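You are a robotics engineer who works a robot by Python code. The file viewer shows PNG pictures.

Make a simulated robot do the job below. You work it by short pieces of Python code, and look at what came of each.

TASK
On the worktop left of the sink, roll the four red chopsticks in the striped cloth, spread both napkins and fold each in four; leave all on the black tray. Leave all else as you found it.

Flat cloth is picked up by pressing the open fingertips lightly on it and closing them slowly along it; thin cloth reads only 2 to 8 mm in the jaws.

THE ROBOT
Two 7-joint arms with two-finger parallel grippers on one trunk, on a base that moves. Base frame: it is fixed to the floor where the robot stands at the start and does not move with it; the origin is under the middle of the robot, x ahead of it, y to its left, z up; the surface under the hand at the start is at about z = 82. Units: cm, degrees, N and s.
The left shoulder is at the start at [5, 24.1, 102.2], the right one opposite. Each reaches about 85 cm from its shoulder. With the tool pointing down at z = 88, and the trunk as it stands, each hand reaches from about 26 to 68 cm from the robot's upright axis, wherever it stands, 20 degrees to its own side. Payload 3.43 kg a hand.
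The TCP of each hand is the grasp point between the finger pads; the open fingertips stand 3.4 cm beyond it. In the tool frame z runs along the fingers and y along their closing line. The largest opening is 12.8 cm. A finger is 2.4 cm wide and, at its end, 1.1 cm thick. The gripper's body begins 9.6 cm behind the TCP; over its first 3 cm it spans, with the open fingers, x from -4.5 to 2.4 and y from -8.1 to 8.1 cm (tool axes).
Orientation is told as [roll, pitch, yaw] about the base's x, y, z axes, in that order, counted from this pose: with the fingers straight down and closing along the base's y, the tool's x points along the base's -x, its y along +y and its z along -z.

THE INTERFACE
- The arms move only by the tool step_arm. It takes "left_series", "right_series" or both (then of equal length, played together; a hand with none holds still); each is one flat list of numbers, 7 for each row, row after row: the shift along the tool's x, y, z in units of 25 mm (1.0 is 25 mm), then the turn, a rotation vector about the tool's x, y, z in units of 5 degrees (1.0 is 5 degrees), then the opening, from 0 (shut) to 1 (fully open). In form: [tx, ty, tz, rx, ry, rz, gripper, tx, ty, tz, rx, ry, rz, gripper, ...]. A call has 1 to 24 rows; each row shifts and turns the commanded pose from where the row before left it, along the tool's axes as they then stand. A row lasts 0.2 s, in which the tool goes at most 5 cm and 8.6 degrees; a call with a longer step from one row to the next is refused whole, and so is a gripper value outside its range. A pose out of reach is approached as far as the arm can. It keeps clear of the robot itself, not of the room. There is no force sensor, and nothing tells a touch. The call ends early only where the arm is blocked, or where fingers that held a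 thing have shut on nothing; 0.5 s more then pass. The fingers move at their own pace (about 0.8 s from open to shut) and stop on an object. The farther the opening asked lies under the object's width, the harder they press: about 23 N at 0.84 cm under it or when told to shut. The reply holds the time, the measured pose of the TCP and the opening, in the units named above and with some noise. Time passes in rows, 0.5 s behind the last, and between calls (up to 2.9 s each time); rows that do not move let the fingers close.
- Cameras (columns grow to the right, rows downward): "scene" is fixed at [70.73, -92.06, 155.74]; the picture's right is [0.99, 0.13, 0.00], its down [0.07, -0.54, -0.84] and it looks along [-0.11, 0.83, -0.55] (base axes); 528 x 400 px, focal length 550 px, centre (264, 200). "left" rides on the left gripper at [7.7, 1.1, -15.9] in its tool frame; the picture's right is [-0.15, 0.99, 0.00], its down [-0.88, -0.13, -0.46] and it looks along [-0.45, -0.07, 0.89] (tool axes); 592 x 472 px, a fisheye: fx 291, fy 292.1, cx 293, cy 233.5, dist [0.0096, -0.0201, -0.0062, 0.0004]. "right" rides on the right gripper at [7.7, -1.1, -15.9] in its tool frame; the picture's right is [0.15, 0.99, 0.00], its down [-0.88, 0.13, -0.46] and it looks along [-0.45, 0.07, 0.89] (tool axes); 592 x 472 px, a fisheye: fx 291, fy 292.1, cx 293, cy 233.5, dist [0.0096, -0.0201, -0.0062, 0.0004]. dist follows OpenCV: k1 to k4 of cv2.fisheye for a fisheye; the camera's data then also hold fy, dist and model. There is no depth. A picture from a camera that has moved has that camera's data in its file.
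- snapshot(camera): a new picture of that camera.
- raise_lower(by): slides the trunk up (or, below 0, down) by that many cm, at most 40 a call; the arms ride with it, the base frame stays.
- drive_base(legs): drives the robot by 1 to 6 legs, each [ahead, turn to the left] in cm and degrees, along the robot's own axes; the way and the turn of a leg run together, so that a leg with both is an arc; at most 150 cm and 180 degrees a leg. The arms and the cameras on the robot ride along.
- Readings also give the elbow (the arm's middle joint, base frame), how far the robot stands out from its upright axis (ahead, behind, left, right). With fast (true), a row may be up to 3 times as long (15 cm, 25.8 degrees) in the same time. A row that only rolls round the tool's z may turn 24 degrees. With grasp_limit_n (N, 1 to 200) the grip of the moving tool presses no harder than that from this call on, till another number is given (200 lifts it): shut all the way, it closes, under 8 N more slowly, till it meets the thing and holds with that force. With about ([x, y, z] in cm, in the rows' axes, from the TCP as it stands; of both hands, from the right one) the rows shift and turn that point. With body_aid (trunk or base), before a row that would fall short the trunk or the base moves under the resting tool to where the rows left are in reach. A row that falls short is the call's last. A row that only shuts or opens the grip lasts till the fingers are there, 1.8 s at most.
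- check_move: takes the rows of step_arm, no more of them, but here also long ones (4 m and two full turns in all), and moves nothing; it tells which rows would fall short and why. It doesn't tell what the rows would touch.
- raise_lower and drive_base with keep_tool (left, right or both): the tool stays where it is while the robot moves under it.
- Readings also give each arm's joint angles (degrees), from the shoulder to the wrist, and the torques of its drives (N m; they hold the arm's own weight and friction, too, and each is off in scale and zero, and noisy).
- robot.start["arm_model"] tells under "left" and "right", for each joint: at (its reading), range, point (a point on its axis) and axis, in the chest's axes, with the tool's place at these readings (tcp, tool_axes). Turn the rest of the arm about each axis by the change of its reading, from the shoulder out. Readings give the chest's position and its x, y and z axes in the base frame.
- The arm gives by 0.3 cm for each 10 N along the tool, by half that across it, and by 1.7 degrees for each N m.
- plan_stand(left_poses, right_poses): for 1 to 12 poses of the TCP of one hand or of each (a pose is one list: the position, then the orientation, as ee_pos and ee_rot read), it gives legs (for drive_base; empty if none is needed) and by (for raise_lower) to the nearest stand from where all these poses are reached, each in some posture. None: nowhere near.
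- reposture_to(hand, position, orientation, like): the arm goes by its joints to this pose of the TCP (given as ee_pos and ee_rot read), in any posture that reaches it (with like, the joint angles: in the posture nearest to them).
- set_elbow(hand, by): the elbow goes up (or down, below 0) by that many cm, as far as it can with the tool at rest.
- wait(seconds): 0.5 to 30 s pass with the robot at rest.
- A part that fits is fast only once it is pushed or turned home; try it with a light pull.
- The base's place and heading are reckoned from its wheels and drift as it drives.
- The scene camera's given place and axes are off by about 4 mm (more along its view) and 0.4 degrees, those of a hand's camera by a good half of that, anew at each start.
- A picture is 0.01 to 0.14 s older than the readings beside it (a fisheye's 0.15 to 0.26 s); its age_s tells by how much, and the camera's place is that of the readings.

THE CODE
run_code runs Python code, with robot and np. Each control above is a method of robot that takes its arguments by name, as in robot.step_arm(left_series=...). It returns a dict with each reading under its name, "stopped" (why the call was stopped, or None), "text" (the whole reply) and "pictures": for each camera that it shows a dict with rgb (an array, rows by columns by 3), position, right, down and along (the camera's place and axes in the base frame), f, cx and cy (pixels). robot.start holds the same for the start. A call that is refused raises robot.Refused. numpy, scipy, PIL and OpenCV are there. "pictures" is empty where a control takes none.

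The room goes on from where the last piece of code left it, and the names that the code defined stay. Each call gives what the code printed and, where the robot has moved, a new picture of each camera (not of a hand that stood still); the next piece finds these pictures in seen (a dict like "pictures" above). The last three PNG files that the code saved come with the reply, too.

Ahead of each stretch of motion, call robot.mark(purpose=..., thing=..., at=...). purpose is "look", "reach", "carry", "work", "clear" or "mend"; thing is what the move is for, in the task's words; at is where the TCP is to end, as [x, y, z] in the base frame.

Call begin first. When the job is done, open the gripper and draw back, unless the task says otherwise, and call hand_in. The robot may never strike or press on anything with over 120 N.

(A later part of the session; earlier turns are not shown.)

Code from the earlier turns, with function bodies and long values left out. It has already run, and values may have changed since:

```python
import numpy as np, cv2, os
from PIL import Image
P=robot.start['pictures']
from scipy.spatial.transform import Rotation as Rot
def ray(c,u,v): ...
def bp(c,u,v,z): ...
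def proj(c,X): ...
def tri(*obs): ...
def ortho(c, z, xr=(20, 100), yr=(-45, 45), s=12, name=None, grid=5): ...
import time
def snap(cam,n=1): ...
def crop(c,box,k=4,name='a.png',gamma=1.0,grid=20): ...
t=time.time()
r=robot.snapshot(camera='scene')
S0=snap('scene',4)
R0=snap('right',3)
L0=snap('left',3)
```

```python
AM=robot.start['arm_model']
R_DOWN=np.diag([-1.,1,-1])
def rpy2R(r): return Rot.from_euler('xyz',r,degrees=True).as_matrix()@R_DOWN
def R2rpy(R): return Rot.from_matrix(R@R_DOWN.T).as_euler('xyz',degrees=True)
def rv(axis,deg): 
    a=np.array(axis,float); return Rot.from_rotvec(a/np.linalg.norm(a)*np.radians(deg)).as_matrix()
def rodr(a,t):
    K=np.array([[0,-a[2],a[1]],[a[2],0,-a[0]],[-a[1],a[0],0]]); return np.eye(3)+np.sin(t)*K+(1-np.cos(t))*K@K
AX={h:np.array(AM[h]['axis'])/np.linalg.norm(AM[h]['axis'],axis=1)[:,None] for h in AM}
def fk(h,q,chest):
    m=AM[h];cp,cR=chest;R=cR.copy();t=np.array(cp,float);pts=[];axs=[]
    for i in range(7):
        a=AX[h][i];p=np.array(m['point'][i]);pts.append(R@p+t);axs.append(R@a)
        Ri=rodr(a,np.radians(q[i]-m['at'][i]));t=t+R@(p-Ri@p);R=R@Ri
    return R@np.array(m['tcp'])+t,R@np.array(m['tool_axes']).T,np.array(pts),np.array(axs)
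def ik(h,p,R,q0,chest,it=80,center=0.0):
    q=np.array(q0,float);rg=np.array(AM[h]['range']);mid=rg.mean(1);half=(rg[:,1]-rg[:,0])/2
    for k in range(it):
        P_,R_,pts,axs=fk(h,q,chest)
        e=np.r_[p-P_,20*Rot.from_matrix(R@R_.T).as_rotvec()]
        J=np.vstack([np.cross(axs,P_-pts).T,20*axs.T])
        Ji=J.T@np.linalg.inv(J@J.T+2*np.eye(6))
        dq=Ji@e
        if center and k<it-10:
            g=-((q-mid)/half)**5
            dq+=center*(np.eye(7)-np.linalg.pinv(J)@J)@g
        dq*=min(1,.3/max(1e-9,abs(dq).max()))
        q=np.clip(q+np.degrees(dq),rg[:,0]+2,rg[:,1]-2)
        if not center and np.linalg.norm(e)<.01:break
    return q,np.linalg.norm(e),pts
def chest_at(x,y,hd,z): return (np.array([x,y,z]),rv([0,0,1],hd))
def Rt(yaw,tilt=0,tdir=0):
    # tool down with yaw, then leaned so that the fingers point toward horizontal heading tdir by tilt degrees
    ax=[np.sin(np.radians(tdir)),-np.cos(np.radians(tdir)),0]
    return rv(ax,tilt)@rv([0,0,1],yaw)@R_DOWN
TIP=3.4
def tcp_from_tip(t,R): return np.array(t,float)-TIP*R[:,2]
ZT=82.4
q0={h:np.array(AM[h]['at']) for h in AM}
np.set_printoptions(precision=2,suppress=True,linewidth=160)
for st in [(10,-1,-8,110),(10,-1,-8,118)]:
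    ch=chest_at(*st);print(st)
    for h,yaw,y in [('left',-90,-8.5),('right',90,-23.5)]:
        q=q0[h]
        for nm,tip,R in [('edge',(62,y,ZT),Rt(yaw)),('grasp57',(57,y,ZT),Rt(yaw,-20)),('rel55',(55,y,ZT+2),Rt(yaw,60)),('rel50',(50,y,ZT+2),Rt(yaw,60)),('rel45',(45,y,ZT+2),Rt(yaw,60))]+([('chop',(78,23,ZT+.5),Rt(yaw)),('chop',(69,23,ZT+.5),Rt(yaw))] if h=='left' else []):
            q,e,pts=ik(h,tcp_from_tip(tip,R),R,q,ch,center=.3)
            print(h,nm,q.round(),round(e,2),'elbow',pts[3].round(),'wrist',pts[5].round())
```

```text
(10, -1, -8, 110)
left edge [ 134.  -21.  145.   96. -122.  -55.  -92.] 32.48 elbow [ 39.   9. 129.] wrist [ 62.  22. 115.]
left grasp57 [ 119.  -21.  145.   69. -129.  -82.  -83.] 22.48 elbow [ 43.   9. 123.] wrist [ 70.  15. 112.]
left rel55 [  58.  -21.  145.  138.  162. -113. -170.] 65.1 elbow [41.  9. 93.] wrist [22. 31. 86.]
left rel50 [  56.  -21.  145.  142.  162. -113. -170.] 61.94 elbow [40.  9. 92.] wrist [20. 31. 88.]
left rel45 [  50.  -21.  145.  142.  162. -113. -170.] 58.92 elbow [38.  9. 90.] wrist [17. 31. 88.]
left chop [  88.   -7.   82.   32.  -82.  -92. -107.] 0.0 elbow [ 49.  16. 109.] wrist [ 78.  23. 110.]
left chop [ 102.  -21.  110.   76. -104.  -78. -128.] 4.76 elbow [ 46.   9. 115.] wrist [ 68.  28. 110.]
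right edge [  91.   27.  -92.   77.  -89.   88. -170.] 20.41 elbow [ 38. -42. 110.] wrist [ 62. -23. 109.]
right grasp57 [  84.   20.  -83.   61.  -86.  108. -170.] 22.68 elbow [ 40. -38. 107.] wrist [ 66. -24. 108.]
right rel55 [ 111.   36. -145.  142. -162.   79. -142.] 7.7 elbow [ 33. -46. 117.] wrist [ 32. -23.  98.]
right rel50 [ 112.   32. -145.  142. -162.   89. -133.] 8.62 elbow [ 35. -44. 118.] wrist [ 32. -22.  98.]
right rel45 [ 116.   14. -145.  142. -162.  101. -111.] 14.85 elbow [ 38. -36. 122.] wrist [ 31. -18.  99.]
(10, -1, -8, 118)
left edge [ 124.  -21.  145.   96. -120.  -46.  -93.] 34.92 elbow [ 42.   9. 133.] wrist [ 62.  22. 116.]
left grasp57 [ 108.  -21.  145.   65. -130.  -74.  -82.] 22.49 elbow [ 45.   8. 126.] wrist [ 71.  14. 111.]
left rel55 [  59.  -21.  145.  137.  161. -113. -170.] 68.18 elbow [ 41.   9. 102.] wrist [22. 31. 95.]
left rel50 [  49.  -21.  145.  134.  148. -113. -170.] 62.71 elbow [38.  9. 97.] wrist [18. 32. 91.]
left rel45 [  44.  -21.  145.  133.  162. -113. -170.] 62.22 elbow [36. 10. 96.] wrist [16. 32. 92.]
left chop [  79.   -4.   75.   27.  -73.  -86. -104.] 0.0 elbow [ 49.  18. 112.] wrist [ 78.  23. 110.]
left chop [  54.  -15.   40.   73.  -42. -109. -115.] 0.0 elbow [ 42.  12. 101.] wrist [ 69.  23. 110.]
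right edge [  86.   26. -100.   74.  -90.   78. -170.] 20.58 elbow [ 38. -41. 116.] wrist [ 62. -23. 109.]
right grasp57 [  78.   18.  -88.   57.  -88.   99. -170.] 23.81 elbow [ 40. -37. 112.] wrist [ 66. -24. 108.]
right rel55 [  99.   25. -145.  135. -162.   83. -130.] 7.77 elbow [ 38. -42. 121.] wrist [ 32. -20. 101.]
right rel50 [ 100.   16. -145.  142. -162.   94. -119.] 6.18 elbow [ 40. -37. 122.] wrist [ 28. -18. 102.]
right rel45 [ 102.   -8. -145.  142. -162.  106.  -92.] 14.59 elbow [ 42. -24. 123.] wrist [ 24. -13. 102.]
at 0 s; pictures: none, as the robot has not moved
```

```python
rng=np.random.default_rng(0)
def margin(h,q):
    rg=np.array(AM[h]['range']); return np.minimum(q-rg[:,0],rg[:,1]-q)
def gik(h,p,R,ch,n=14):
    rg=np.array(AM[h]['range']);sol=[]
    for i in range(n):
        s=q0[h] if i==0 else rg[:,0]+(rg[:,1]-rg[:,0])*(.15+.7*rng.random(7))
        q,e,pts=ik(h,p,R,s,ch,it=50)
        if e<.1:
            q,e,pts=ik(h,p,R,q,ch,it=40,center=.3)
            if e<.1 and not any(abs(q-x[0]).max()<25 for x in sol): sol.append((q,pts))
    sol.sort(key=lambda s:-margin(h,s[0]).min())
    return sol
t=time.time()
for st in [(10,-1,-8,112)]:
    ch=chest_at(*st);print(st)
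    for h,y in [('left',-8.5),('right',-23.5),('right',-16)]:
      for yaw in (-90,90):
        for nm,tip,R in [('edge',(62,y,ZT),Rt(yaw)),('grasp57',(57,y,ZT),Rt(yaw,-20)),('rel55',(55,y,ZT+2),Rt(yaw,60))]:
            sol=gik(h,tcp_from_tip(tip,R),R,ch)
            print(h,y,yaw,nm,[ (list(s[0].round().astype(int)),list(s[1][3].round().astype(int))) for s in sol[:3]].__repr__().replace('np.int64','').replace('(','').replace(')',''))
print(time.time()-t)
```

```text
(10, -1, -8, 112)
left -8.5 -90 edge [[89, 5, -94, 66, 91, -86, -22], [49, 19, 111], [89, 5, -94, 66, -89, 86, 158], [49, 19, 111]]
left -8.5 -90 grasp57 [[93, -1, -108, 50, -59, 90, 145], [49, 15, 113], [85, 0, -90, 50, 104, -98, -31], [49, 16, 109]]
left -8.5 -90 rel55 [[5, -10, -57, 115, -53, -90, -43], [21, 15, 82]]
left -8.5 90 edge [[91, 5, -97, 66, -86, 84, -22], [49, 19, 112], [86, 5, -88, 66, 86, -90, 158], [49, 19, 110]]
left -8.5 90 grasp57 [[89, 0, -98, 50, -68, 94, -33], [49, 16, 111], [87, 0, -95, 50, 108, -95, 148], [49, 16, 110]]
left -8.5 90 rel55 [[100, -12, -124, 115, 44, -100, -126], [47, 10, 116], [0, -13, -55, 115, 123, 85, -46], [18, 13, 82], [-1, -14, -54, 115, -57, -84, 134], [18, 13, 82]]
right -23.5 -90 edge [[93, 26, -100, 76, -85, 82, -49], [38, -42, 113]]
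right -23.5 -90 grasp57 [[93, 18, -106, 60, -69, 96, -58], [40, -38, 113], [90, 19, -99, 60, 106, -99, 123], [40, -38, 112]]
right -23.5 -90 rel55 [[-11, 10, -17, 140, -6, -68, 103], [7, -30, 82]]
right -23.5 90 edge [[91, 27, -96, 76, -88, 85, 131], [38, -42, 112]]
right -23.5 90 grasp57 [[94, 18, -107, 60, -68, 96, 122], [40, -38, 113]]
right -23.5 90 rel55 [[22, 50, -55, 140, -7, -74, -25], [17, -49, 93], [-7, 21, -22, 140, -7, -70, -65], [9, -36, 83], [53, 57, -89, 140, -6, -77, -4], [23, -52, 101]]
right -16 -90 edge [[94, 17, -101, 73, -84, 82, -42], [41, -37, 113], [86, 17, -88, 73, 86, -89, 138], [40, -37, 110]]
right -16 -90 grasp57 [[93, 9, -105, 56, -67, 95, -52], [42, -33, 113], [89, 10, -98, 56, 106, -99, 129], [42, -33, 111]]
right -16 -90 rel55 [[-8, 4, -33, 137, -23, -72, 110], [9, -26, 81], [96, 24, -132, 137, 9, -90, -144], [39, -41, 114], [-5, 8, -35, 137, 157, 73, -65], [10, -28, 81]]
right -16 90 edge [[91, 17, -97, 73, -87, 84, 138], [41, -37, 112], [88, 17, -91, 73, 88, -88, -42], [40, -37, 111]]
right -16 90 grasp57 [[93, 9, -107, 56, -66, 94, 127], [42, -33, 113]]
right -16 90 rel55 [[21, 31, -59, 137, -16, -85, -33], [20, -41, 87], [-3, 11, -37, 137, -22, -75, -62], [11, -30, 81]]
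2.696298122406006
at 0 s; pictures: none, as the robot has not moved
```

```python
ST={}
def upd(r):
    for k,v in r.items():
        if k not in('pictures','text'): ST[k]=v
    return r
upd(robot.start)
def chest(): return (np.array(ST['chest position'],float),np.array(ST['chest axes'],float).T)
def meas(h): return np.array(ST[h+'_ee_pos'],float),rpy2R(ST[h+'_ee_rot'])
robot.mark(purpose='reach',thing='red chopsticks',at=[78,23,86.5])
r=upd(robot.raise_lower(by=8)); print(r['text'])
```

```text
time_s: 1.6
left_ee_pos: [30.7, 52.15, 106.52]
left_ee_rot: [0.0, 0.1, -0.1]
left_grip_width: 12.8
left_joint angles: [118.6, -6.6, 80.5, 98.2, -120.3, -97.4, -96.1]
left_joint torques: [11.5, -1.85, -5.38, -2.87, -0.21, -0.07, 0.15]
left_elbow: [32.1, 22.5, 125.19]
right_ee_pos: [41.15, -15.87, 110.86]
right_ee_rot: [0.1, -0.1, -0.1]
right_grip_width: 12.8
right_joint angles: [136.0, 34.3, -106.4, 94.6, -52.1, 98.1, -122.3]
right_joint torques: [13.83, -2.35, 6.79, -4.75, 0.09, 0.11, -0.07]
right_elbow: [24.0, -40.0, 128.9]
trunk travel left (down, up): [-27.3, 12.8]
robot x, y, heading: [-0.12, -0.11, -0.2]
stands out: [46.0, 28.0, 60.0, 47.0]
chest position: [0.02, 0.0, 110.13]
chest axes: [[1.0, 0.0, -0.0002], [0.0, 1.0, 0.0], [0.0002, 0.0, 1.0]]
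at 2 s; pictures: scene, right, left
```

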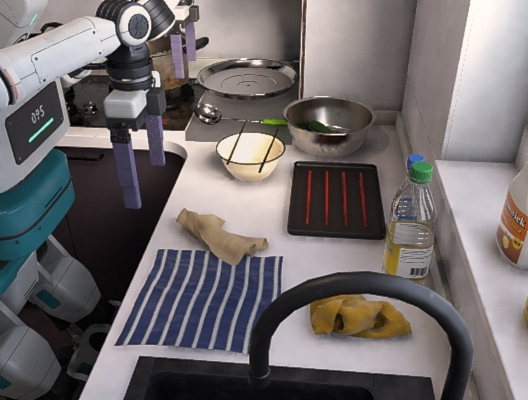

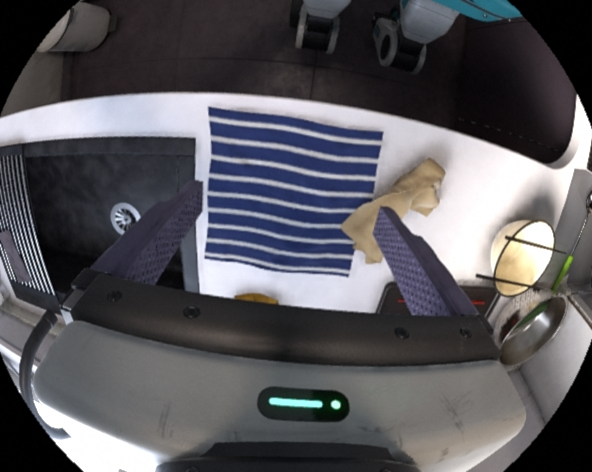

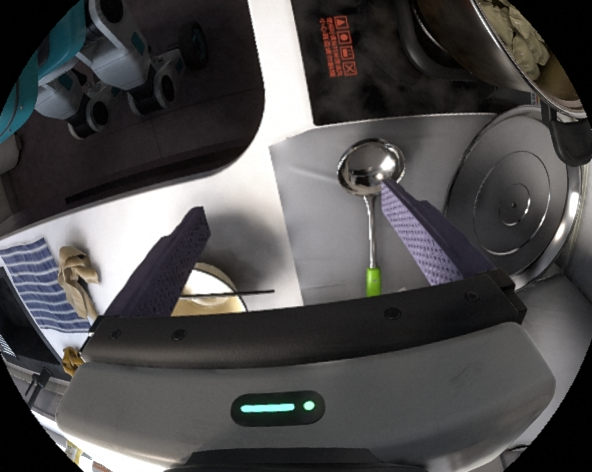

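```python
S1=snap('scene',2);R1=snap('right',3);L1=snap('left',3)
crop(R1,(250,0,500,130),4,'b.png',.6)
crop(L1,(0,0,300,260),4,'c.png',.45)
for h in ('left','right'):
    p,R,_,_=fk(h,ST[h+'_joint angles'],chest()); print(p,R2rpy(R))
print(max(np.linalg.norm(np.diff(fk('left',[90,0,-90,a,0,0,0],chest())[2][[1,5]],axis=0)) for a in np.arange(2,30.)))
print([round(np.linalg.norm(np.diff(fk('left',[90,0,-90,a,0,0,0],chest())[2][[1,5]],axis=0)),1) for a in np.arange(2,50.,4)])
```

```text
[ 30.68  52.16 106.54] [ 0.02  0.09 -0.06]
[ 41.17 -15.87 110.87] [ 0.17 -0.09 -0.14]
61.12979025912851
[np.float64(61.1), np.float64(61.1), np.float64(61.1), np.float64(61.0), np.float64(60.9), np.float64(60.6), np.float64(60.3), np.float64(60.0), np.float64(59.5), np.float64(59.0), np.float64(58.4), np.float64(57.7)]
at 2 s; pictures: b.png, c.png
```

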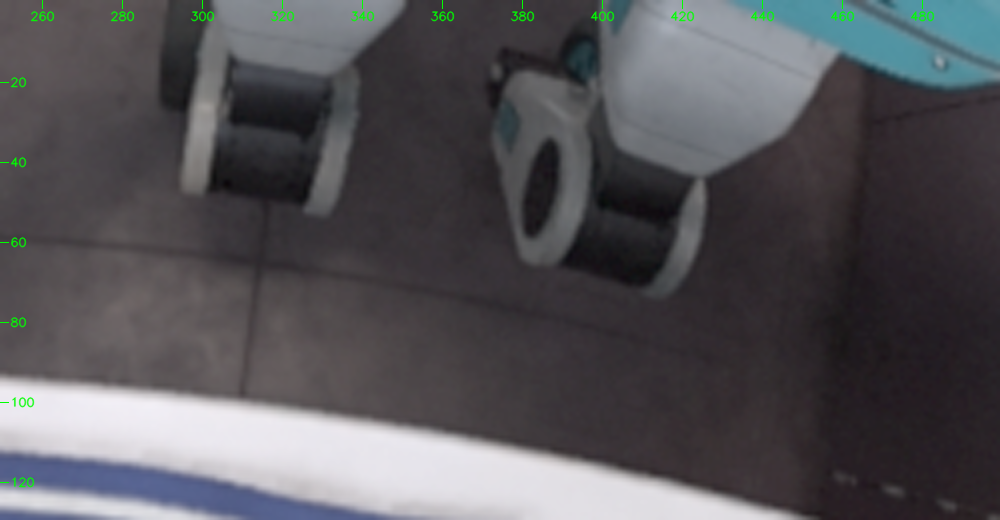

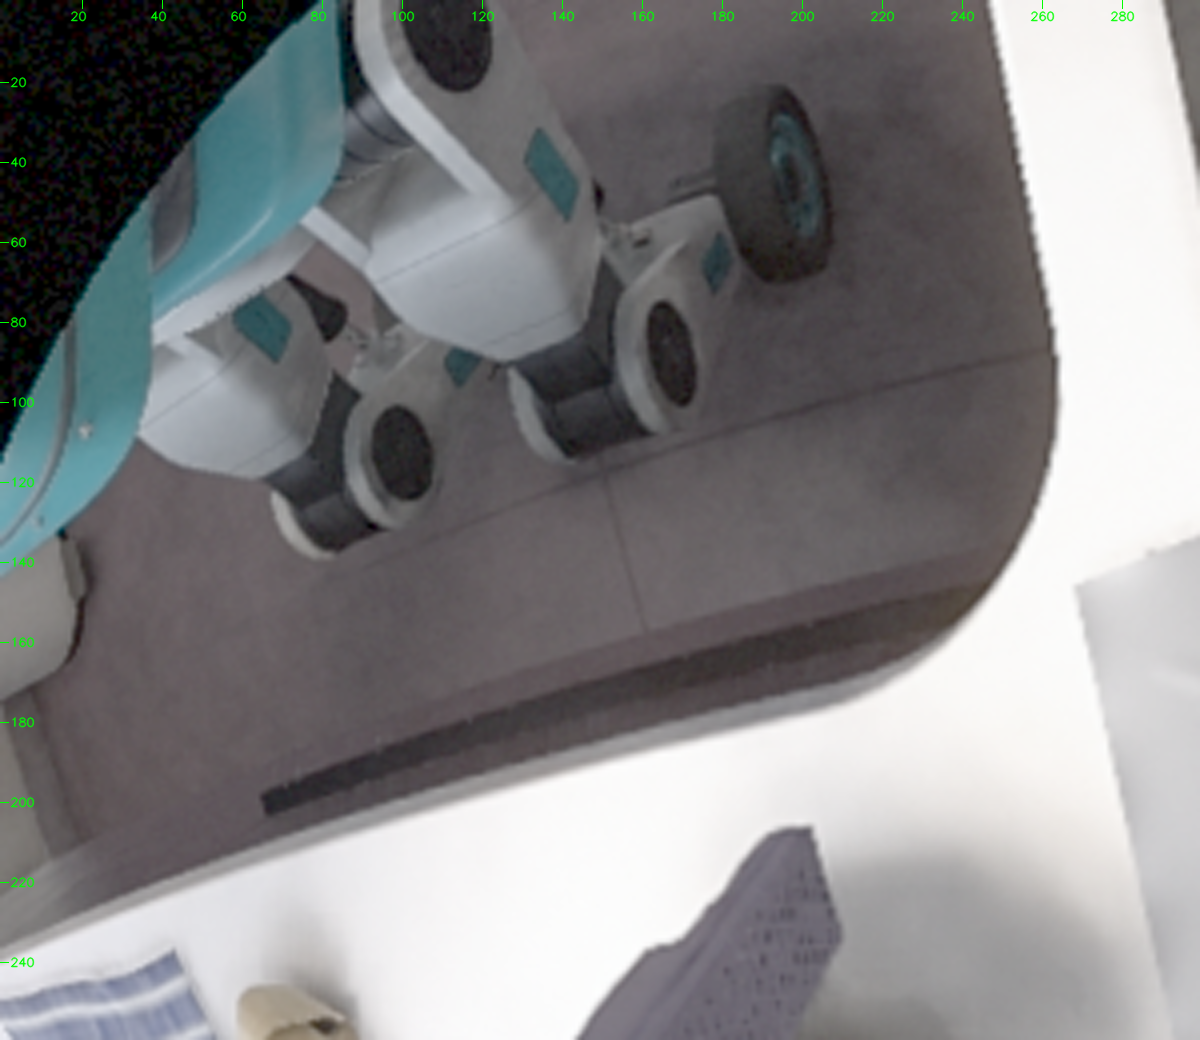

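```python
print('left knee FL',tri((R1,414,73),(L1,165,108)))
print('left knee FR',tri((R1,384,65),(L1,142,114)))
print('right knee FL',tri((R1,329,53),(L1,99,132)))
print('handle end',tri((L0,51,208),(L1,65,198)),tri((L0,52,213),(L1,66,203)))
for z in (0,10,15): print(z,'door bottom',bp(L1,162,157,z),bp(L1,100,177,z))
for z in (70,75,78): print(z,'handle',bp(L1,162,165,z),bp(L1,65,198,z), bp(R1,461,119,z))
```

```text
left knee FL (array([19.03, 16.76, 41.56]), [np.float64(0.364655556591302), np.float64(0.3646555565913044)])
left knee FR (array([18.7 ,  7.73, 39.48]), [np.float64(0.5679758548337864), np.float64(0.567975854833787)])
right knee FL (array([19.25, -9.02, 41.26]), [np.float64(0.4173030964371204), np.float64(0.41730309643711533)])
handle end (array([ 35.4 , -26.01,  49.68]), [np.float64(0.1345021497824138), np.float64(0.13450214978240627)]) (array([ 37.07, -26.17,  49.91]), [np.float64(0.08129459506455544), np.float64(0.08129459506456518)])
0 door bottom [37.68 -9.28  0.  ] [ 38.7  -48.29   0.  ]
10 door bottom [36.48 -4.17 10.  ] [ 37.42 -39.99  10.  ]
15 door bottom [35.88 -1.61 15.  ] [ 36.78 -35.84  15.  ]
70 handle [30.83 26.04 70.  ] [31.84 -3.87 70.  ] [30.31 18.43 70.  ]
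75 handle [30.09 28.64 75.  ] [31.    1.59 75.  ] [30.59 15.3  75.  ]
78 handle [29.64 30.21 78.  ] [30.49  4.86 78.  ] [30.76 13.43 78.  ]
at 2 s; pictures: none, as the robot has not moved
```

```python
robot.mark(purpose='reach',thing='red chopsticks',at=[78,23,86.5])
r=upd(robot.drive_base(legs=[[10,-8]])); print(r['text'])
```

```text
time_s: 7.6
left_ee_pos: [42.91, 48.49, 106.54]
left_ee_rot: [0.0, 0.1, -5.7]
left_grip_width: 12.8
left_joint angles: [118.6, -6.6, 80.5, 98.2, -120.3, -97.4, -96.1]
left_joint torques: [10.86, -1.73, -5.24, -2.71, -0.15, 0.0, 0.13]
left_elbow: [41.4, 18.9, 125.3]
right_ee_pos: [46.72, -20.22, 110.85]
right_ee_rot: [0.1, -0.1, -5.7]
right_grip_width: 12.8
right_joint angles: [136.0, 34.3, -106.4, 94.6, -52.1, 98.2, -122.3]
right_joint torques: [12.47, -1.8, 6.67, -4.89, 0.08, 0.09, -0.09]
right_elbow: [27.2, -42.5, 128.9]
trunk travel left (down, up): [-27.3, 12.9]
robot x, y, heading: [6.86, -0.21, -5.7]
stands out: [46.0, 28.0, 60.0, 47.0]
chest position: [7.32, -0.43, 110.13]
chest axes: [[0.9953, -0.097, -0.0007], [0.097, 0.9953, 0.0], [0.0007, -0.0001, 1.0]]
stopped in leg 1: the robot was blocked; the commanded pose is now the measured one
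at 8 s; pictures: scene, right, left
```

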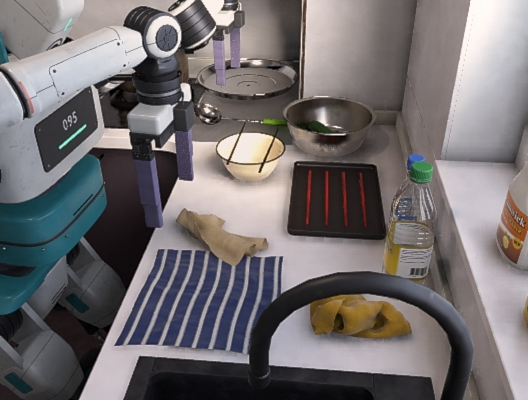

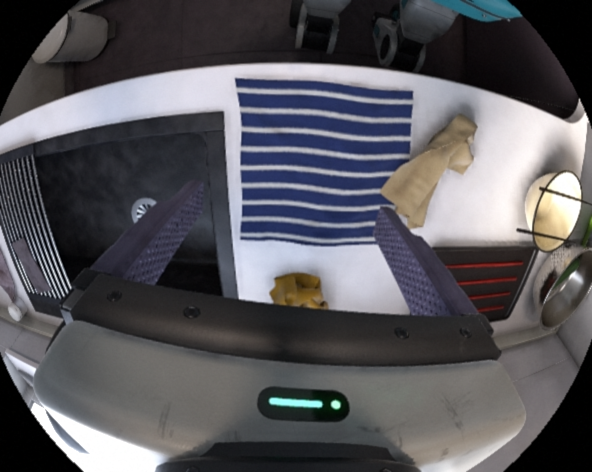

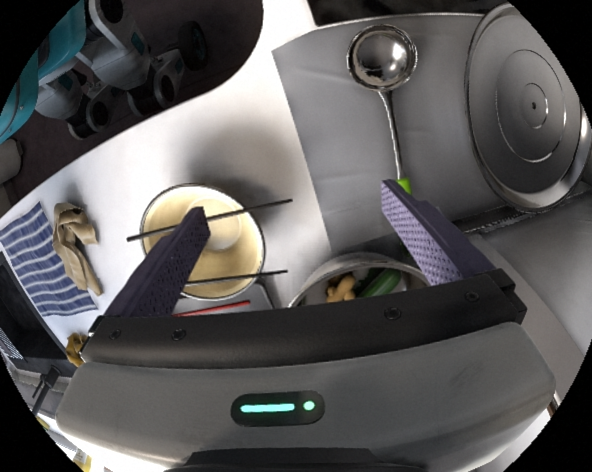

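```python
S2=snap('scene',2);R2=snap('right',3);L2=snap('left',3)
ortho(R2,82.4,xr=(28,92),yr=(-40,48),s=12,name='a.png'); ortho(L2,82.4,xr=(28,92),yr=(-40,48),s=12,name='b.png'); ortho(S2,82.4,xr=(28,92),yr=(-40,48),s=12,name='c.png')
```

```text
at 8 s; pictures: a.png, b.png, c.png
```

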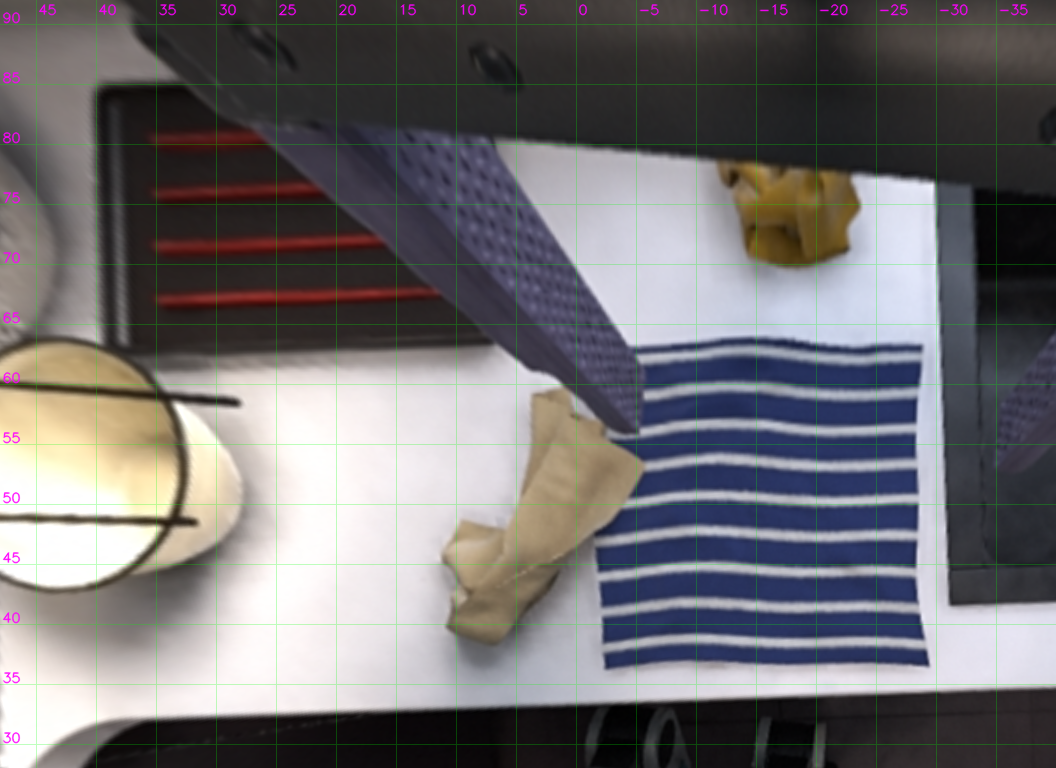

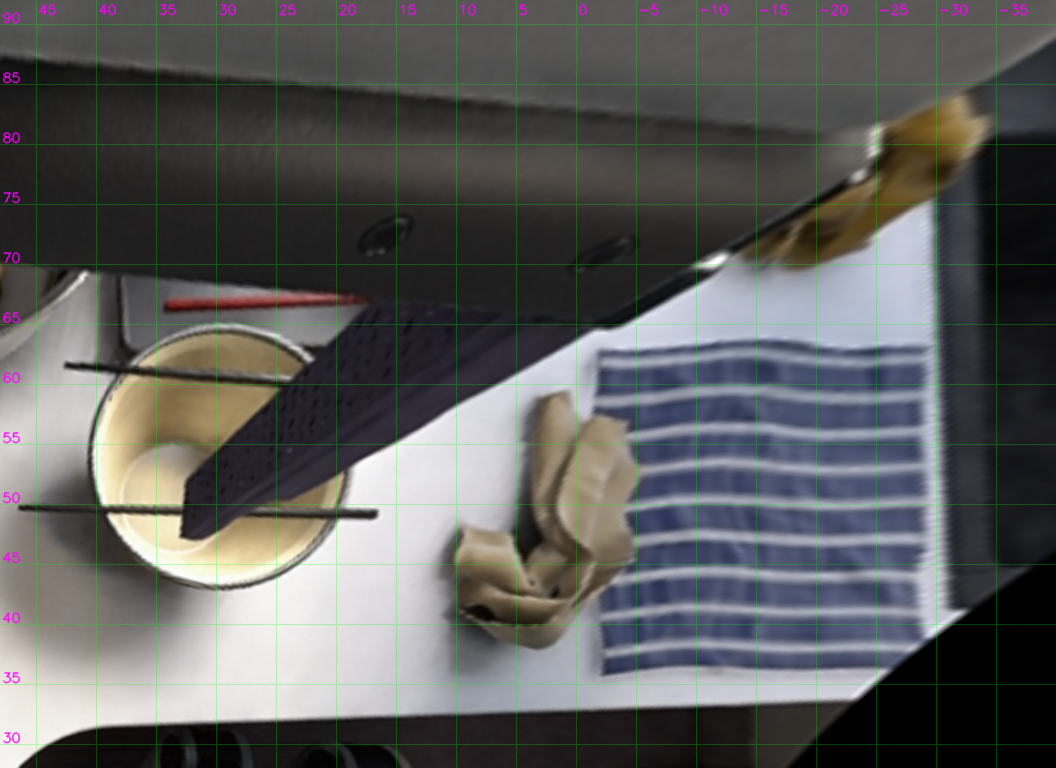

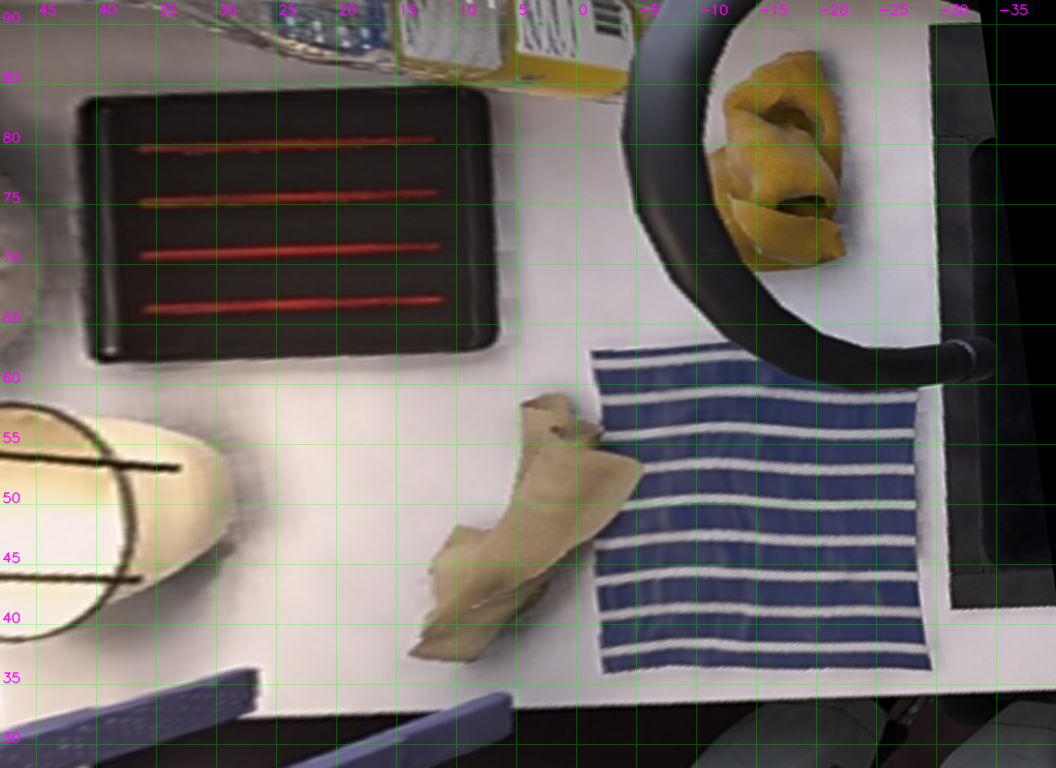

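```python
CMD={h:meas(h) for h in('left','right')}; GR={'left':12.8,'right':12.8}
def W(tip,R=None,g=None,v=None,b=None,w=None):
    return dict(tip=None if tip is None else np.array(tip,float),R=R,g=g,v=v,b=b,w=w)
def tipof(h): p,R=CMD[h]; return p+TIP*R[:,2]
def mtip(h): p,R=meas(h); return p+TIP*R[:,2]
def _lerp(a,b,t):
    return (a[0]+(b[0]-a[0])*t, Rot.from_rotvec(Rot.from_matrix(b[1]@a[1].T).as_rotvec()*t).as_matrix()@a[1], a[2]+(b[2]-a[2])*t)
def plan(left=None,right=None,v=3.6,w=7.2,b=1.0,ease=1.0):
    hs={h:x for h,x in(('left',left),('right',right)) if x is not None}
    n=len(next(iter(hs.values()))); K={}; L=np.zeros(n); B=np.full(n,b,float)
    for h,ws in hs.items():
        assert len(ws)==n
        k=[(tipof(h),CMD[h][1],GR[h])]
        for i,x in enumerate(ws):
            p=k[-1]; c=(p[0] if x['tip'] is None else x['tip'],p[1] if x['R'] is None else x['R'],p[2] if x['g'] is None else x['g'])
            d=max(np.linalg.norm(c[0]-p[0]),np.linalg.norm(tcp_from_tip(c[0],c[1])-tcp_from_tip(p[0],p[1])))
            a=np.degrees(Rot.from_matrix(c[1]@p[1].T).magnitude())
            L[i]=max(L[i],d/(x['v'] or v),a/(x['w'] or w),abs(c[2]-p[2])/3.2,.05)
            if x['b'] is not None:B[i]=min(B[i],x['b']) if x['b']<b else x['b']
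            k.append(c)
        K[h]=k
    S=np.r_[0,np.cumsum(L)]
    def lin(k,s):
        i=min(max(np.searchsorted(S,s)-1,0),n-1); return _lerp(k[i],k[i+1],(s-S[i])/L[i])
    def at(k,s):
        for i in range(1,n):
            r=min(B[i-1],L[i-1]/2,L[i]/2)
            if r>0 and abs(s-S[i])<r:
                t=(s-S[i]+r)/(2*r); return _lerp(_lerp(lin(k,S[i]-r),k[i],t),_lerp(k[i],lin(k,S[i]+r),t),t)
        return lin(k,s)
    N=max(1,int(np.ceil(S[-1]+ease-1e-6))); wt=np.ones(N)
    if N>2 and ease: wt[0]=wt[-1]=1-ease/2
    ss=np.cumsum(wt)/wt.sum()*S[-1]
    return {h:[at(K[h],s) for s in ss] for h in hs}
def rows_of(h,seq,start=None):
    p,R=start or CMD[h]; out=[]
    for tip,R2,g in seq:
        p2=tcp_from_tip(tip,R2)
        out+=list(R.T@(p2-p)/2.5)+list(np.degrees(Rot.from_matrix(R.T@R2).as_rotvec())/5)+[float(np.clip(round(g,3)/12.8,0,1))]
        p,R=p2,R2
    return [float(x) for x in out]
def brief():
    for h in('left','right'):
        print(h,'tip',mtip(h),'err',mtip(h)-tipof(h),'rot',ST[h+'_ee_rot'],'w',ST[h+'_grip_width'],'q',ST[h+'_joint angles'],'elb',ST[h+'_elbow'])
    print('t',ST['time_s'],'chest',ST['chest position'])
LAST={}
def run(pl,quiet=False,**kw):
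    N=len(next(iter(pl.values()))); nc=int(np.ceil(N/24)); cut=np.linspace(0,N,nc+1).round().astype(int)
    for a,b_ in zip(cut[:-1],cut[1:]):
        r=upd(robot.step_arm(**{h+'_series':rows_of(h,s[a:b_]) for h,s in pl.items()},**kw)); LAST['r']=r
        for h,s in pl.items():
            CMD[h]=(tcp_from_tip(s[b_-1][0],s[b_-1][1]),s[b_-1][1]); GR[h]=s[b_-1][2]
        if r['stopped']:
            print('STOPPED',r['stopped'],'|',r['text'].splitlines()[-1])
            for h in pl: CMD[h]=meas(h)
            brief(); raise RuntimeError('stopped')
    if not quiet: brief()
    return r
def sim(pl,every=3,chk=True):
    ch=chest()
    for h,s in pl.items():
        q=np.array(ST[h+'_joint angles'],float); mm=999;me=0
        for i,(tip,R,g) in enumerate(s):
            q,e,pts=ik(h,tcp_from_tip(tip,R),R,q,ch,it=25,center=.05); mm=min(mm,margin(h,q).min());me=max(me,e)
            if every and (i%every==every-1 or i==len(s)-1): print(h,i,tip.round(1),q.round(),round(e,2),'elb',pts[3].round(),'wr',pts[5].round())
        print(h,len(s),'rows; min margin',round(mm),'max err',round(me,2))
    if chk:
        N=len(next(iter(pl.values()))); idx=np.unique(np.linspace(0,N-1,min(N,24)).round().astype(int))
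        print(robot.check_move(**{h+'_series':rows_of(h,[s[i] for i in idx]) for h,s in pl.items()})['text'])
def hold(h,n,g=None): return [(tipof(h),CMD[h][1],GR[h] if g is None else g)]*n
def cat(*pls):
    return {h:sum([p[h] for p in pls],[]) for h in pls[0]}
# heap heights
crop(R2,(370,100,490,240),7,'a.png');crop(L2,(30,190,130,310),8,'b.png');crop(S2,(165,195,285,275),8,'c.png')
pl=plan(right=[W((50,0.5,91),Rt(-22),9.0),W((50,1.0,83.6),v=2.5)]); sim(pl)
```

```text
right 2 [ 47.8 -13.6 102.2] [ 127.   26. -102.   96.  -57.   92. -108.] 0.0 elb [ 32. -39. 127.] wr [ 48. -14. 129.]
right 5 [49.  -5.7 95.9] [ 119.   14. -102.   92.  -62.   85.  -94.] 0.0 elb [ 36. -33. 124.] wr [ 49.  -6. 123.]
right 8 [50.   0.5 89.5] [ 110.    3. -103.   85.  -69.   81.  -86.] 0.0 elb [ 39. -27. 120.] wr [ 50.   1. 116.]
right 11 [50.   1.  83.6] [ 102.    2. -103.   85.  -76.   78.  -83.] 0.0 elb [ 40. -27. 116.] wr [ 50.   1. 111.]
right 12 rows; min margin 17 max err 0.0
every row is in reach
at 8 s; pictures: scene, a.png, b.png, c.png
```

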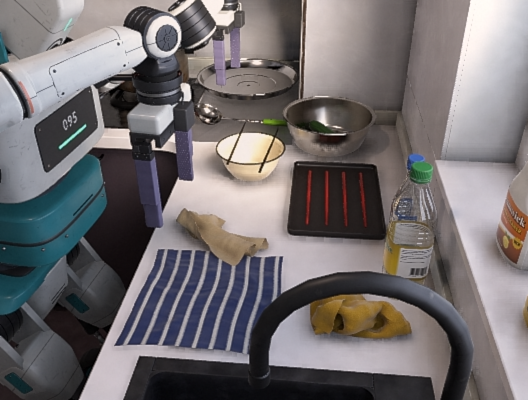

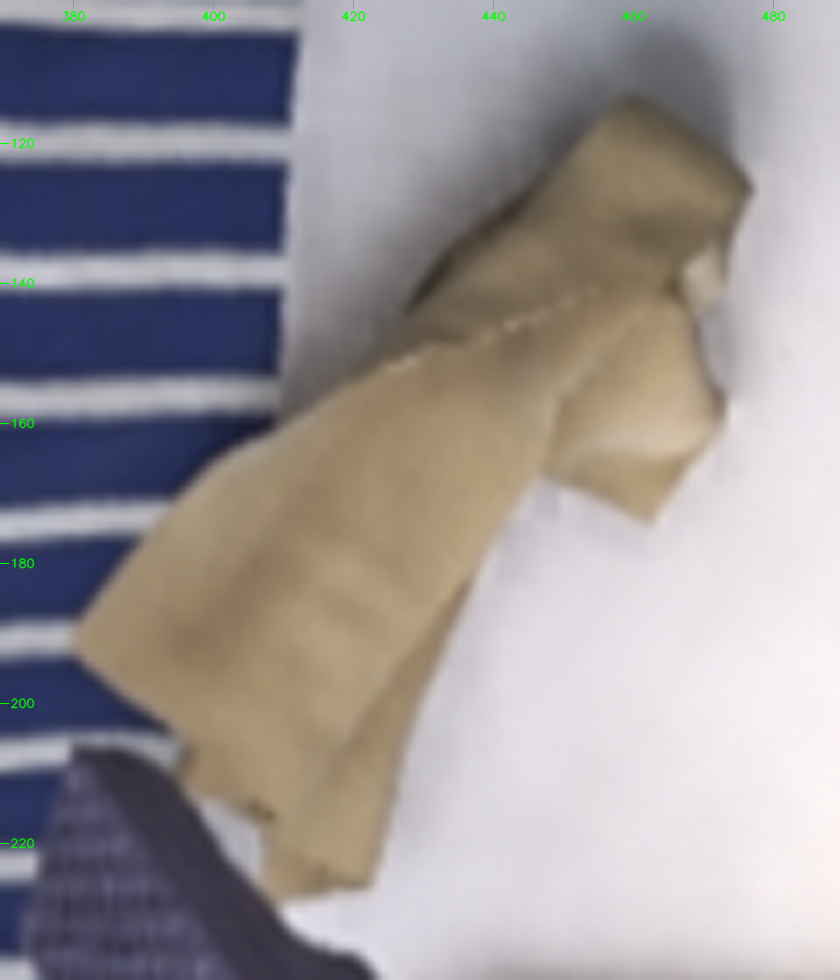

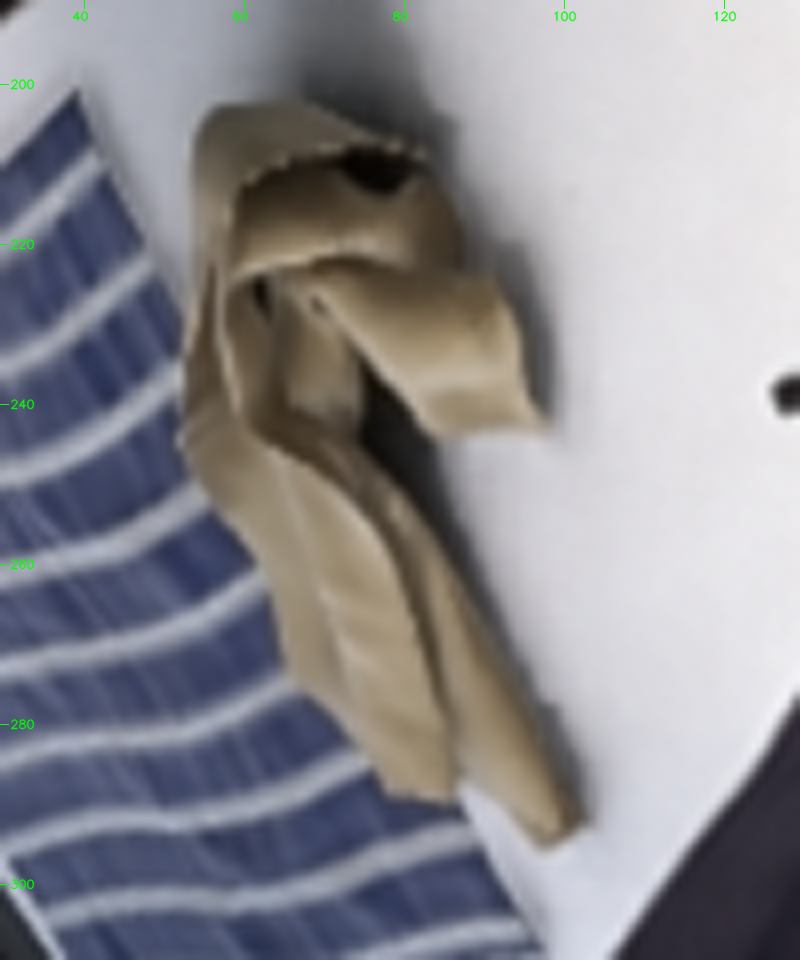

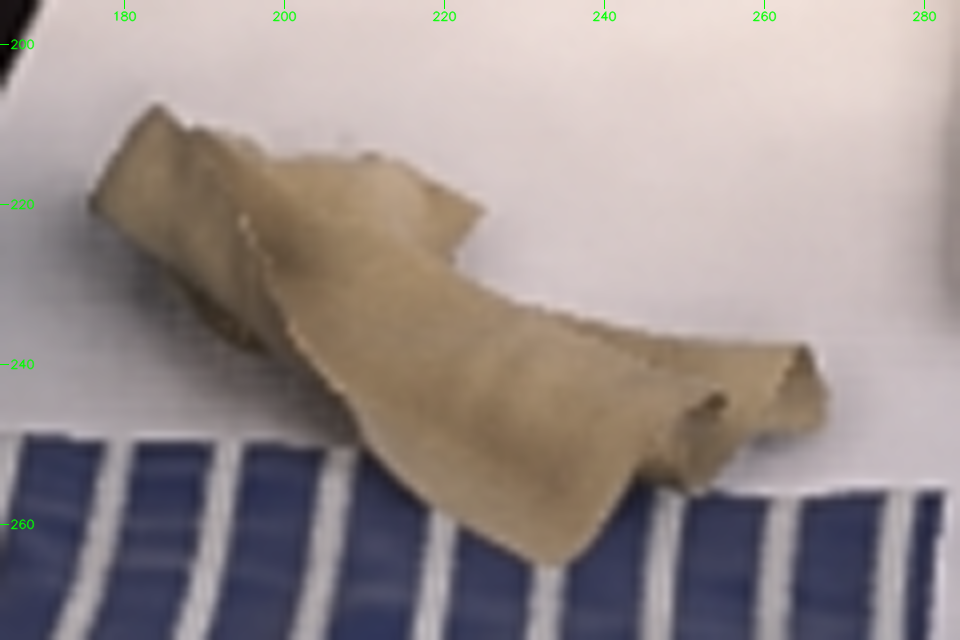

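```python
robot.mark(purpose='reach',thing='beige napkin',at=[49.5,0.8,87])
pl=plan(right=[W((49.5,0.3,91),Rt(-22),8.5),W((49.5,0.8,83.6),v=2.5)])
r=run(pl)
```

```text
left tip [ 42.79  48.52 103.2 ] err [-0.11  0.03  0.06] rot [0.0, 0.1, -5.7] w 12.8 q [118.6, -6.6, 80.5, 98.3, -120.3, -97.4, -96.2] elb [41.4, 18.9, 125.3]
right tip [49.42  0.84 83.66] err [-0.08  0.04  0.06] rot [-0.1, -0.2, -22.0] w 8.48 q [114.2, -2.2, -117.5, 86.5, -61.7, 65.9, -87.1] elb [38.6, -24.7, 122.1]
t 10.5 chest [7.24, -0.41, 110.22]
at 11 s; pictures: scene, right
```

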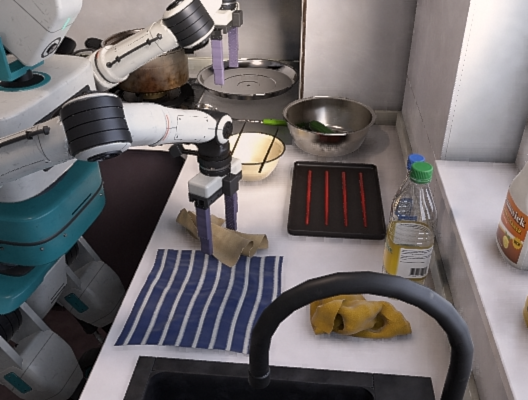

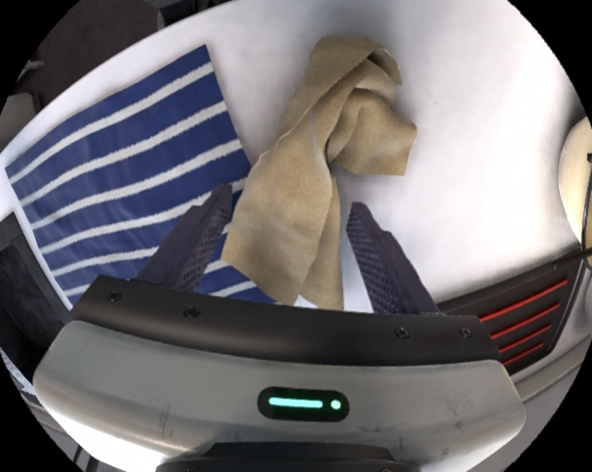

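```python
R3=snap('right',2)
robot.mark(purpose='carry',thing='beige napkin',at=[48.5,11.5,87.5])
run(plan(right=[W(None,None,0.0)]),grasp_limit_n=10)
run(plan(right=[W((49.5,2,85.5),v=2),W((48.5,10,85.5),v=2.5),W((48.5,11.5,84),v=2)]))
```

```text
left tip [ 42.79  48.51 103.18] err [-0.11  0.02  0.04] rot [0.0, 0.1, -5.7] w 12.8 q [118.5, -6.6, 80.5, 98.3, -120.3, -97.4, -96.2] elb [41.4, 18.9, 125.3]
right tip [49.42  0.85 83.74] err [-0.08  0.05  0.14] rot [-0.1, -0.2, -22.0] w 0.34 q [114.3, -2.2, -117.4, 86.5, -61.6, 66.0, -87.1] elb [38.6, -24.7, 122.1]
t 19.6 chest [7.24, -0.41, 110.21]
left tip [ 42.82  48.49 103.17] err [-0.08  0.    0.03] rot [0.0, 0.1, -5.7] w 12.8 q [118.6, -6.6, 80.4, 98.2, -120.3, -97.5, -96.1] elb [41.4, 18.8, 125.2]
right tip [48.39 11.58 84.06] err [-0.11  0.08  0.06] rot [0.0, 0.0, -22.0] w 0.36 q [95.9, -16.3, -95.2, 67.0, -82.1, 85.9, -80.8] elb [39.8, -17.2, 112.9]
t 22.2 chest [7.25, -0.42, 110.09]
at 22 s; pictures: scene, right
```

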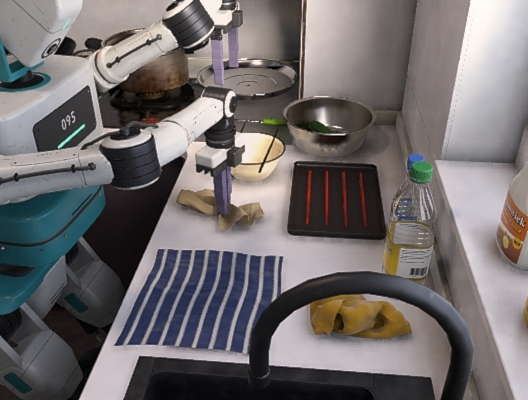

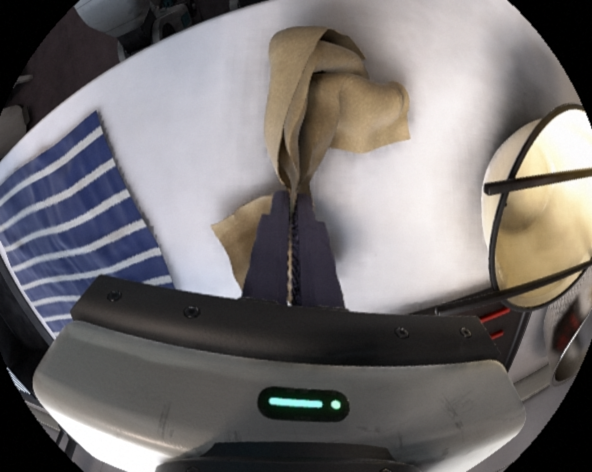

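```python
R4=snap('right',2)
robot.mark(purpose='clear',thing='beige napkin',at=[43,-24,99])
run(cat(plan(right=[W(None,None,5.0)]),{'right':hold('right',1,5.0)}),quiet=True)
run(plan(right=[W((48.5,11,92),None,5.0),W((43,-24,96),Rt(0),5.0)]))
```

```text
left tip [ 42.82  48.5  103.15] err [-0.08  0.01  0.01] rot [0.0, 0.1, -5.7] w 12.8 q [118.6, -6.6, 80.5, 98.2, -120.3, -97.5, -96.2] elb [41.4, 18.9, 125.3]
right tip [ 42.85 -23.99  96.04] err [-0.15  0.01  0.04] rot [0.4, 0.0, 0.0] w 4.96 q [104.3, 50.3, -81.4, 116.8, -72.5, 102.7, -116.4] elb [28.2, -49.4, 115.7]
t 28.0 chest [7.26, -0.41, 110.13]
at 28 s; pictures: scene, right
```

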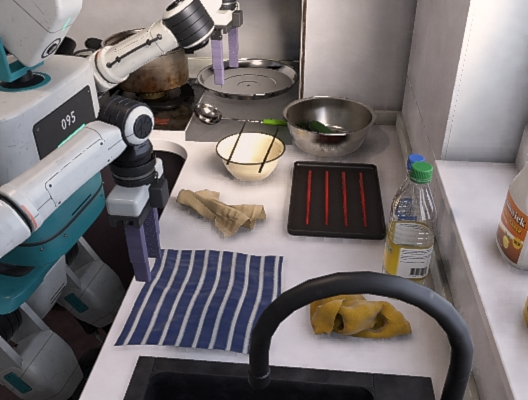

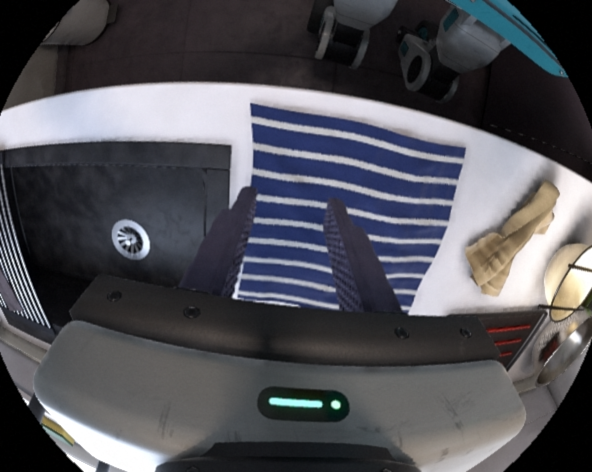

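```python
R5=snap('right',2)
ch=chest(); qn=np.array(ST['left_joint angles'])
for tip in [(67,23,99),(69,23,97)]:
  Rg=Rt(-88); p=tcp_from_tip(tip,Rg)
  for seed in ([110,10,-95,50,80,-90,-5],[110,10,-95,50,-100,90,170],[100,0,80,50,-80,-100,-170]):
    q,e,pts=ik('left',p,Rg,seed,ch,center=.05); print(tip,q.round(),round(e,2),pts[3].round())
Rg=Rt(-88); p=tcp_from_tip((67,23,99),Rg)
qg,e,pts=ik('left',p,Rg,[110,10,-95,50,80,-90,-5],ch,center=.05)
for t in np.linspace(0,1,11):
    P_,R_,pts,_=fk('left',qn+(qg-qn)*t,ch); print(round(t,1),'tip',(P_+TIP*R_[:,2]).round(),'dir',R_[:,2].round(2),'elb',pts[3].round(),'wr',pts[5].round())
print(tri((R3,207,44),(R4,97,110),(R5,465,147),(R2,412,91)))
```

```text
(67, 23, 99) [ 110.   35.  -97.   60.  102. -102.  -57.] 0.0 [ 41.  37. 119.]
(67, 23, 99) [ 113.   34. -102.   60.  -74.  100.  123.] 0.0 [ 41.  36. 120.]
(67, 23, 99) [ 105.  -21.   86.   61.  -97. -106. -120.] 3.17 [ 42.  11. 118.]
(69, 23, 97) [ 107.   32.  -95.   54.   99. -101.  -60.] 0.0 [ 42.  35. 118.]
(69, 23, 97) [ 109.   32. -101.   54.  -76.   99.  120.] 0.0 [ 42.  35. 119.]
(69, 23, 97) [ 104.  -21.   89.   54.  -97. -103. -116.] 0.23 [ 42.  11. 117.]
0.0 tip [ 43.  48. 103.] dir [-0. -0. -1.] elb [ 41.  19. 125.] wr [ 43.  48. 130.]
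0.1 tip [ 48.  56. 114.] dir [ 0.37  0.29 -0.89] elb [ 42.  21. 125.] wr [ 39.  48. 138.]
0.2 tip [ 52.  59. 129.] dir [ 0.61  0.52 -0.59] elb [ 42.  23. 125.] wr [ 35.  45. 145.]
0.3 tip [ 54.  56. 143.] dir [ 0.76  0.6  -0.25] elb [ 42.  25. 125.] wr [ 33.  39. 150.]
0.4 tip [ 57.  47. 153.] dir [ 0.86  0.51 -0.  ] elb [ 42.  26. 125.] wr [ 34.  33. 153.]
0.5 tip [ 63.  35. 156.] dir [0.94 0.33 0.05] elb [ 42.  28. 124.] wr [ 37.  26. 154.]
0.6 tip [ 69.  25. 150.] dir [ 0.98  0.16 -0.09] elb [ 42.  29. 124.] wr [ 42.  20. 152.]
0.7 tip [ 74.  19. 138.] dir [ 0.92  0.07 -0.38] elb [ 42.  31. 123.] wr [ 49.  17. 148.]
0.8 tip [ 75.  17. 123.] dir [ 0.72  0.06 -0.7 ] elb [ 42.  33. 122.] wr [ 56.  16. 142.]
0.9 tip [ 73.  20. 110.] dir [ 0.38  0.06 -0.92] elb [ 42.  35. 120.] wr [ 62.  18. 134.]
1.0 tip [67. 23. 99.] dir [ 0. -0. -1.] elb [ 41.  37. 119.] wr [ 67.  23. 126.]
(array([36.48, -2.39, 81.94]), [np.float64(0.07605030978302679), np.float64(0.07173834415094875), np.float64(0.16084606323984574), np.float64(0.19955733772731446)])
at 28 s; pictures: none, as the robot has not moved
```

```python
Rg=Rt(-88); p=tcp_from_tip((68.5,23,98),Rg)
robot.mark(purpose='reach',thing='red chopsticks',at=[69,23,86.3])
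try:
    r=upd(robot.reposture_to(hand='left',position=[float(x) for x in p],orientation=[0,0,-88],like=[105,33,-92,55,98,-100,-58]))
    print(r['text']); CMD['left']=(p,Rg); brief()
except robot.Refused as e: print('refused',e)
```

```text
time_s: 36.6
left_ee_pos: [68.53, 23.04, 101.4]
left_ee_rot: [-0.1, -0.1, -88.0]
left_grip_width: 12.8
left_joint angles: [107.4, 32.2, -94.2, 54.7, 99.3, -102.7, -59.4]
left_joint torques: [15.72, -0.46, 6.06, -0.31, -0.05, 0.1, 0.16]
left_elbow: [42.0, 35.3, 118.1]
right_ee_pos: [42.86, -23.98, 99.44]
right_ee_rot: [0.3, 0.0, 0.0]
right_grip_width: 4.96
right_joint angles: [104.2, 50.1, -81.2, 116.6, -72.5, 102.9, -116.2]
right_joint torques: [12.56, -1.29, 7.13, -2.41, -0.02, -0.02, -0.09]
right_elbow: [28.3, -49.3, 115.6]
trunk travel left (down, up): [-27.3, 12.9]
robot x, y, heading: [6.85, -0.21, -5.7]
stands out: [67.0, 28.0, 45.0, 53.0]
chest position: [7.25, -0.42, 110.06]
chest axes: [[0.9952, -0.0975, 0.0], [0.0975, 0.9952, 0.0], [0.0, 0.0, 1.0]]
left tip [68.52 23.03 98.  ] err [0.02 0.03 0.  ] rot [-0.1, -0.1, -88.0] w 12.8 q [107.4, 32.2, -94.2, 54.7, 99.3, -102.7, -59.4] elb [42.0, 35.3, 118.1]
right tip [ 42.86 -23.96  96.04] err [-0.14  0.04  0.04] rot [0.3, 0.0, 0.0] w 4.96 q [104.2, 50.1, -81.2, 116.6, -72.5, 102.9, -116.2] elb [28.3, -49.3, 115.6]
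t 36.6 chest [7.25, -0.42, 110.06]
at 37 s; pictures: scene, left
```

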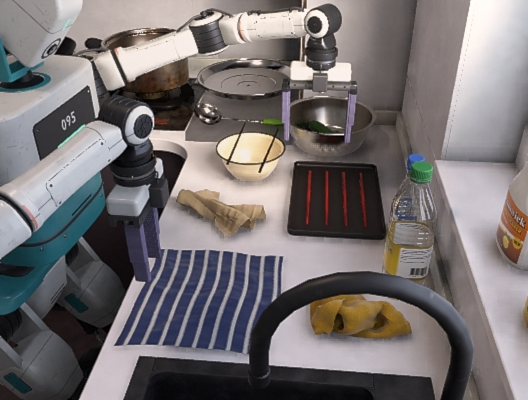

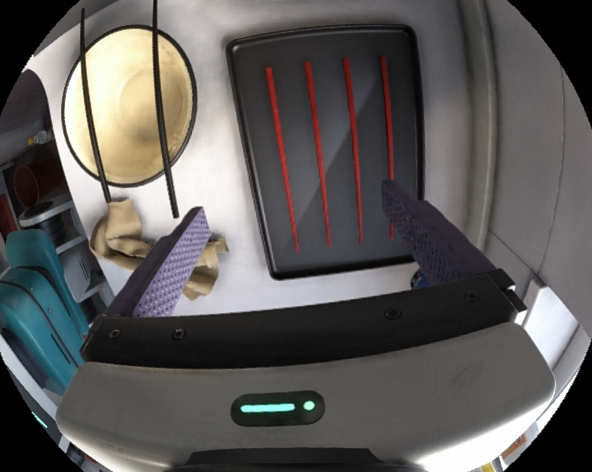

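```python
L3=snap('left',3);S3=snap('scene',4)
crop(L3,(215,10,440,295),4,'a.png',.8)
crop(S3,(285,155,390,245),10,'b.png',.7,grid=10)
ortho(L3,83.0,xr=(58,88),yr=(3,43),s=28,name='c.png',grid=2)
```

```text
at 37 s; pictures: a.png, b.png, c.png
```

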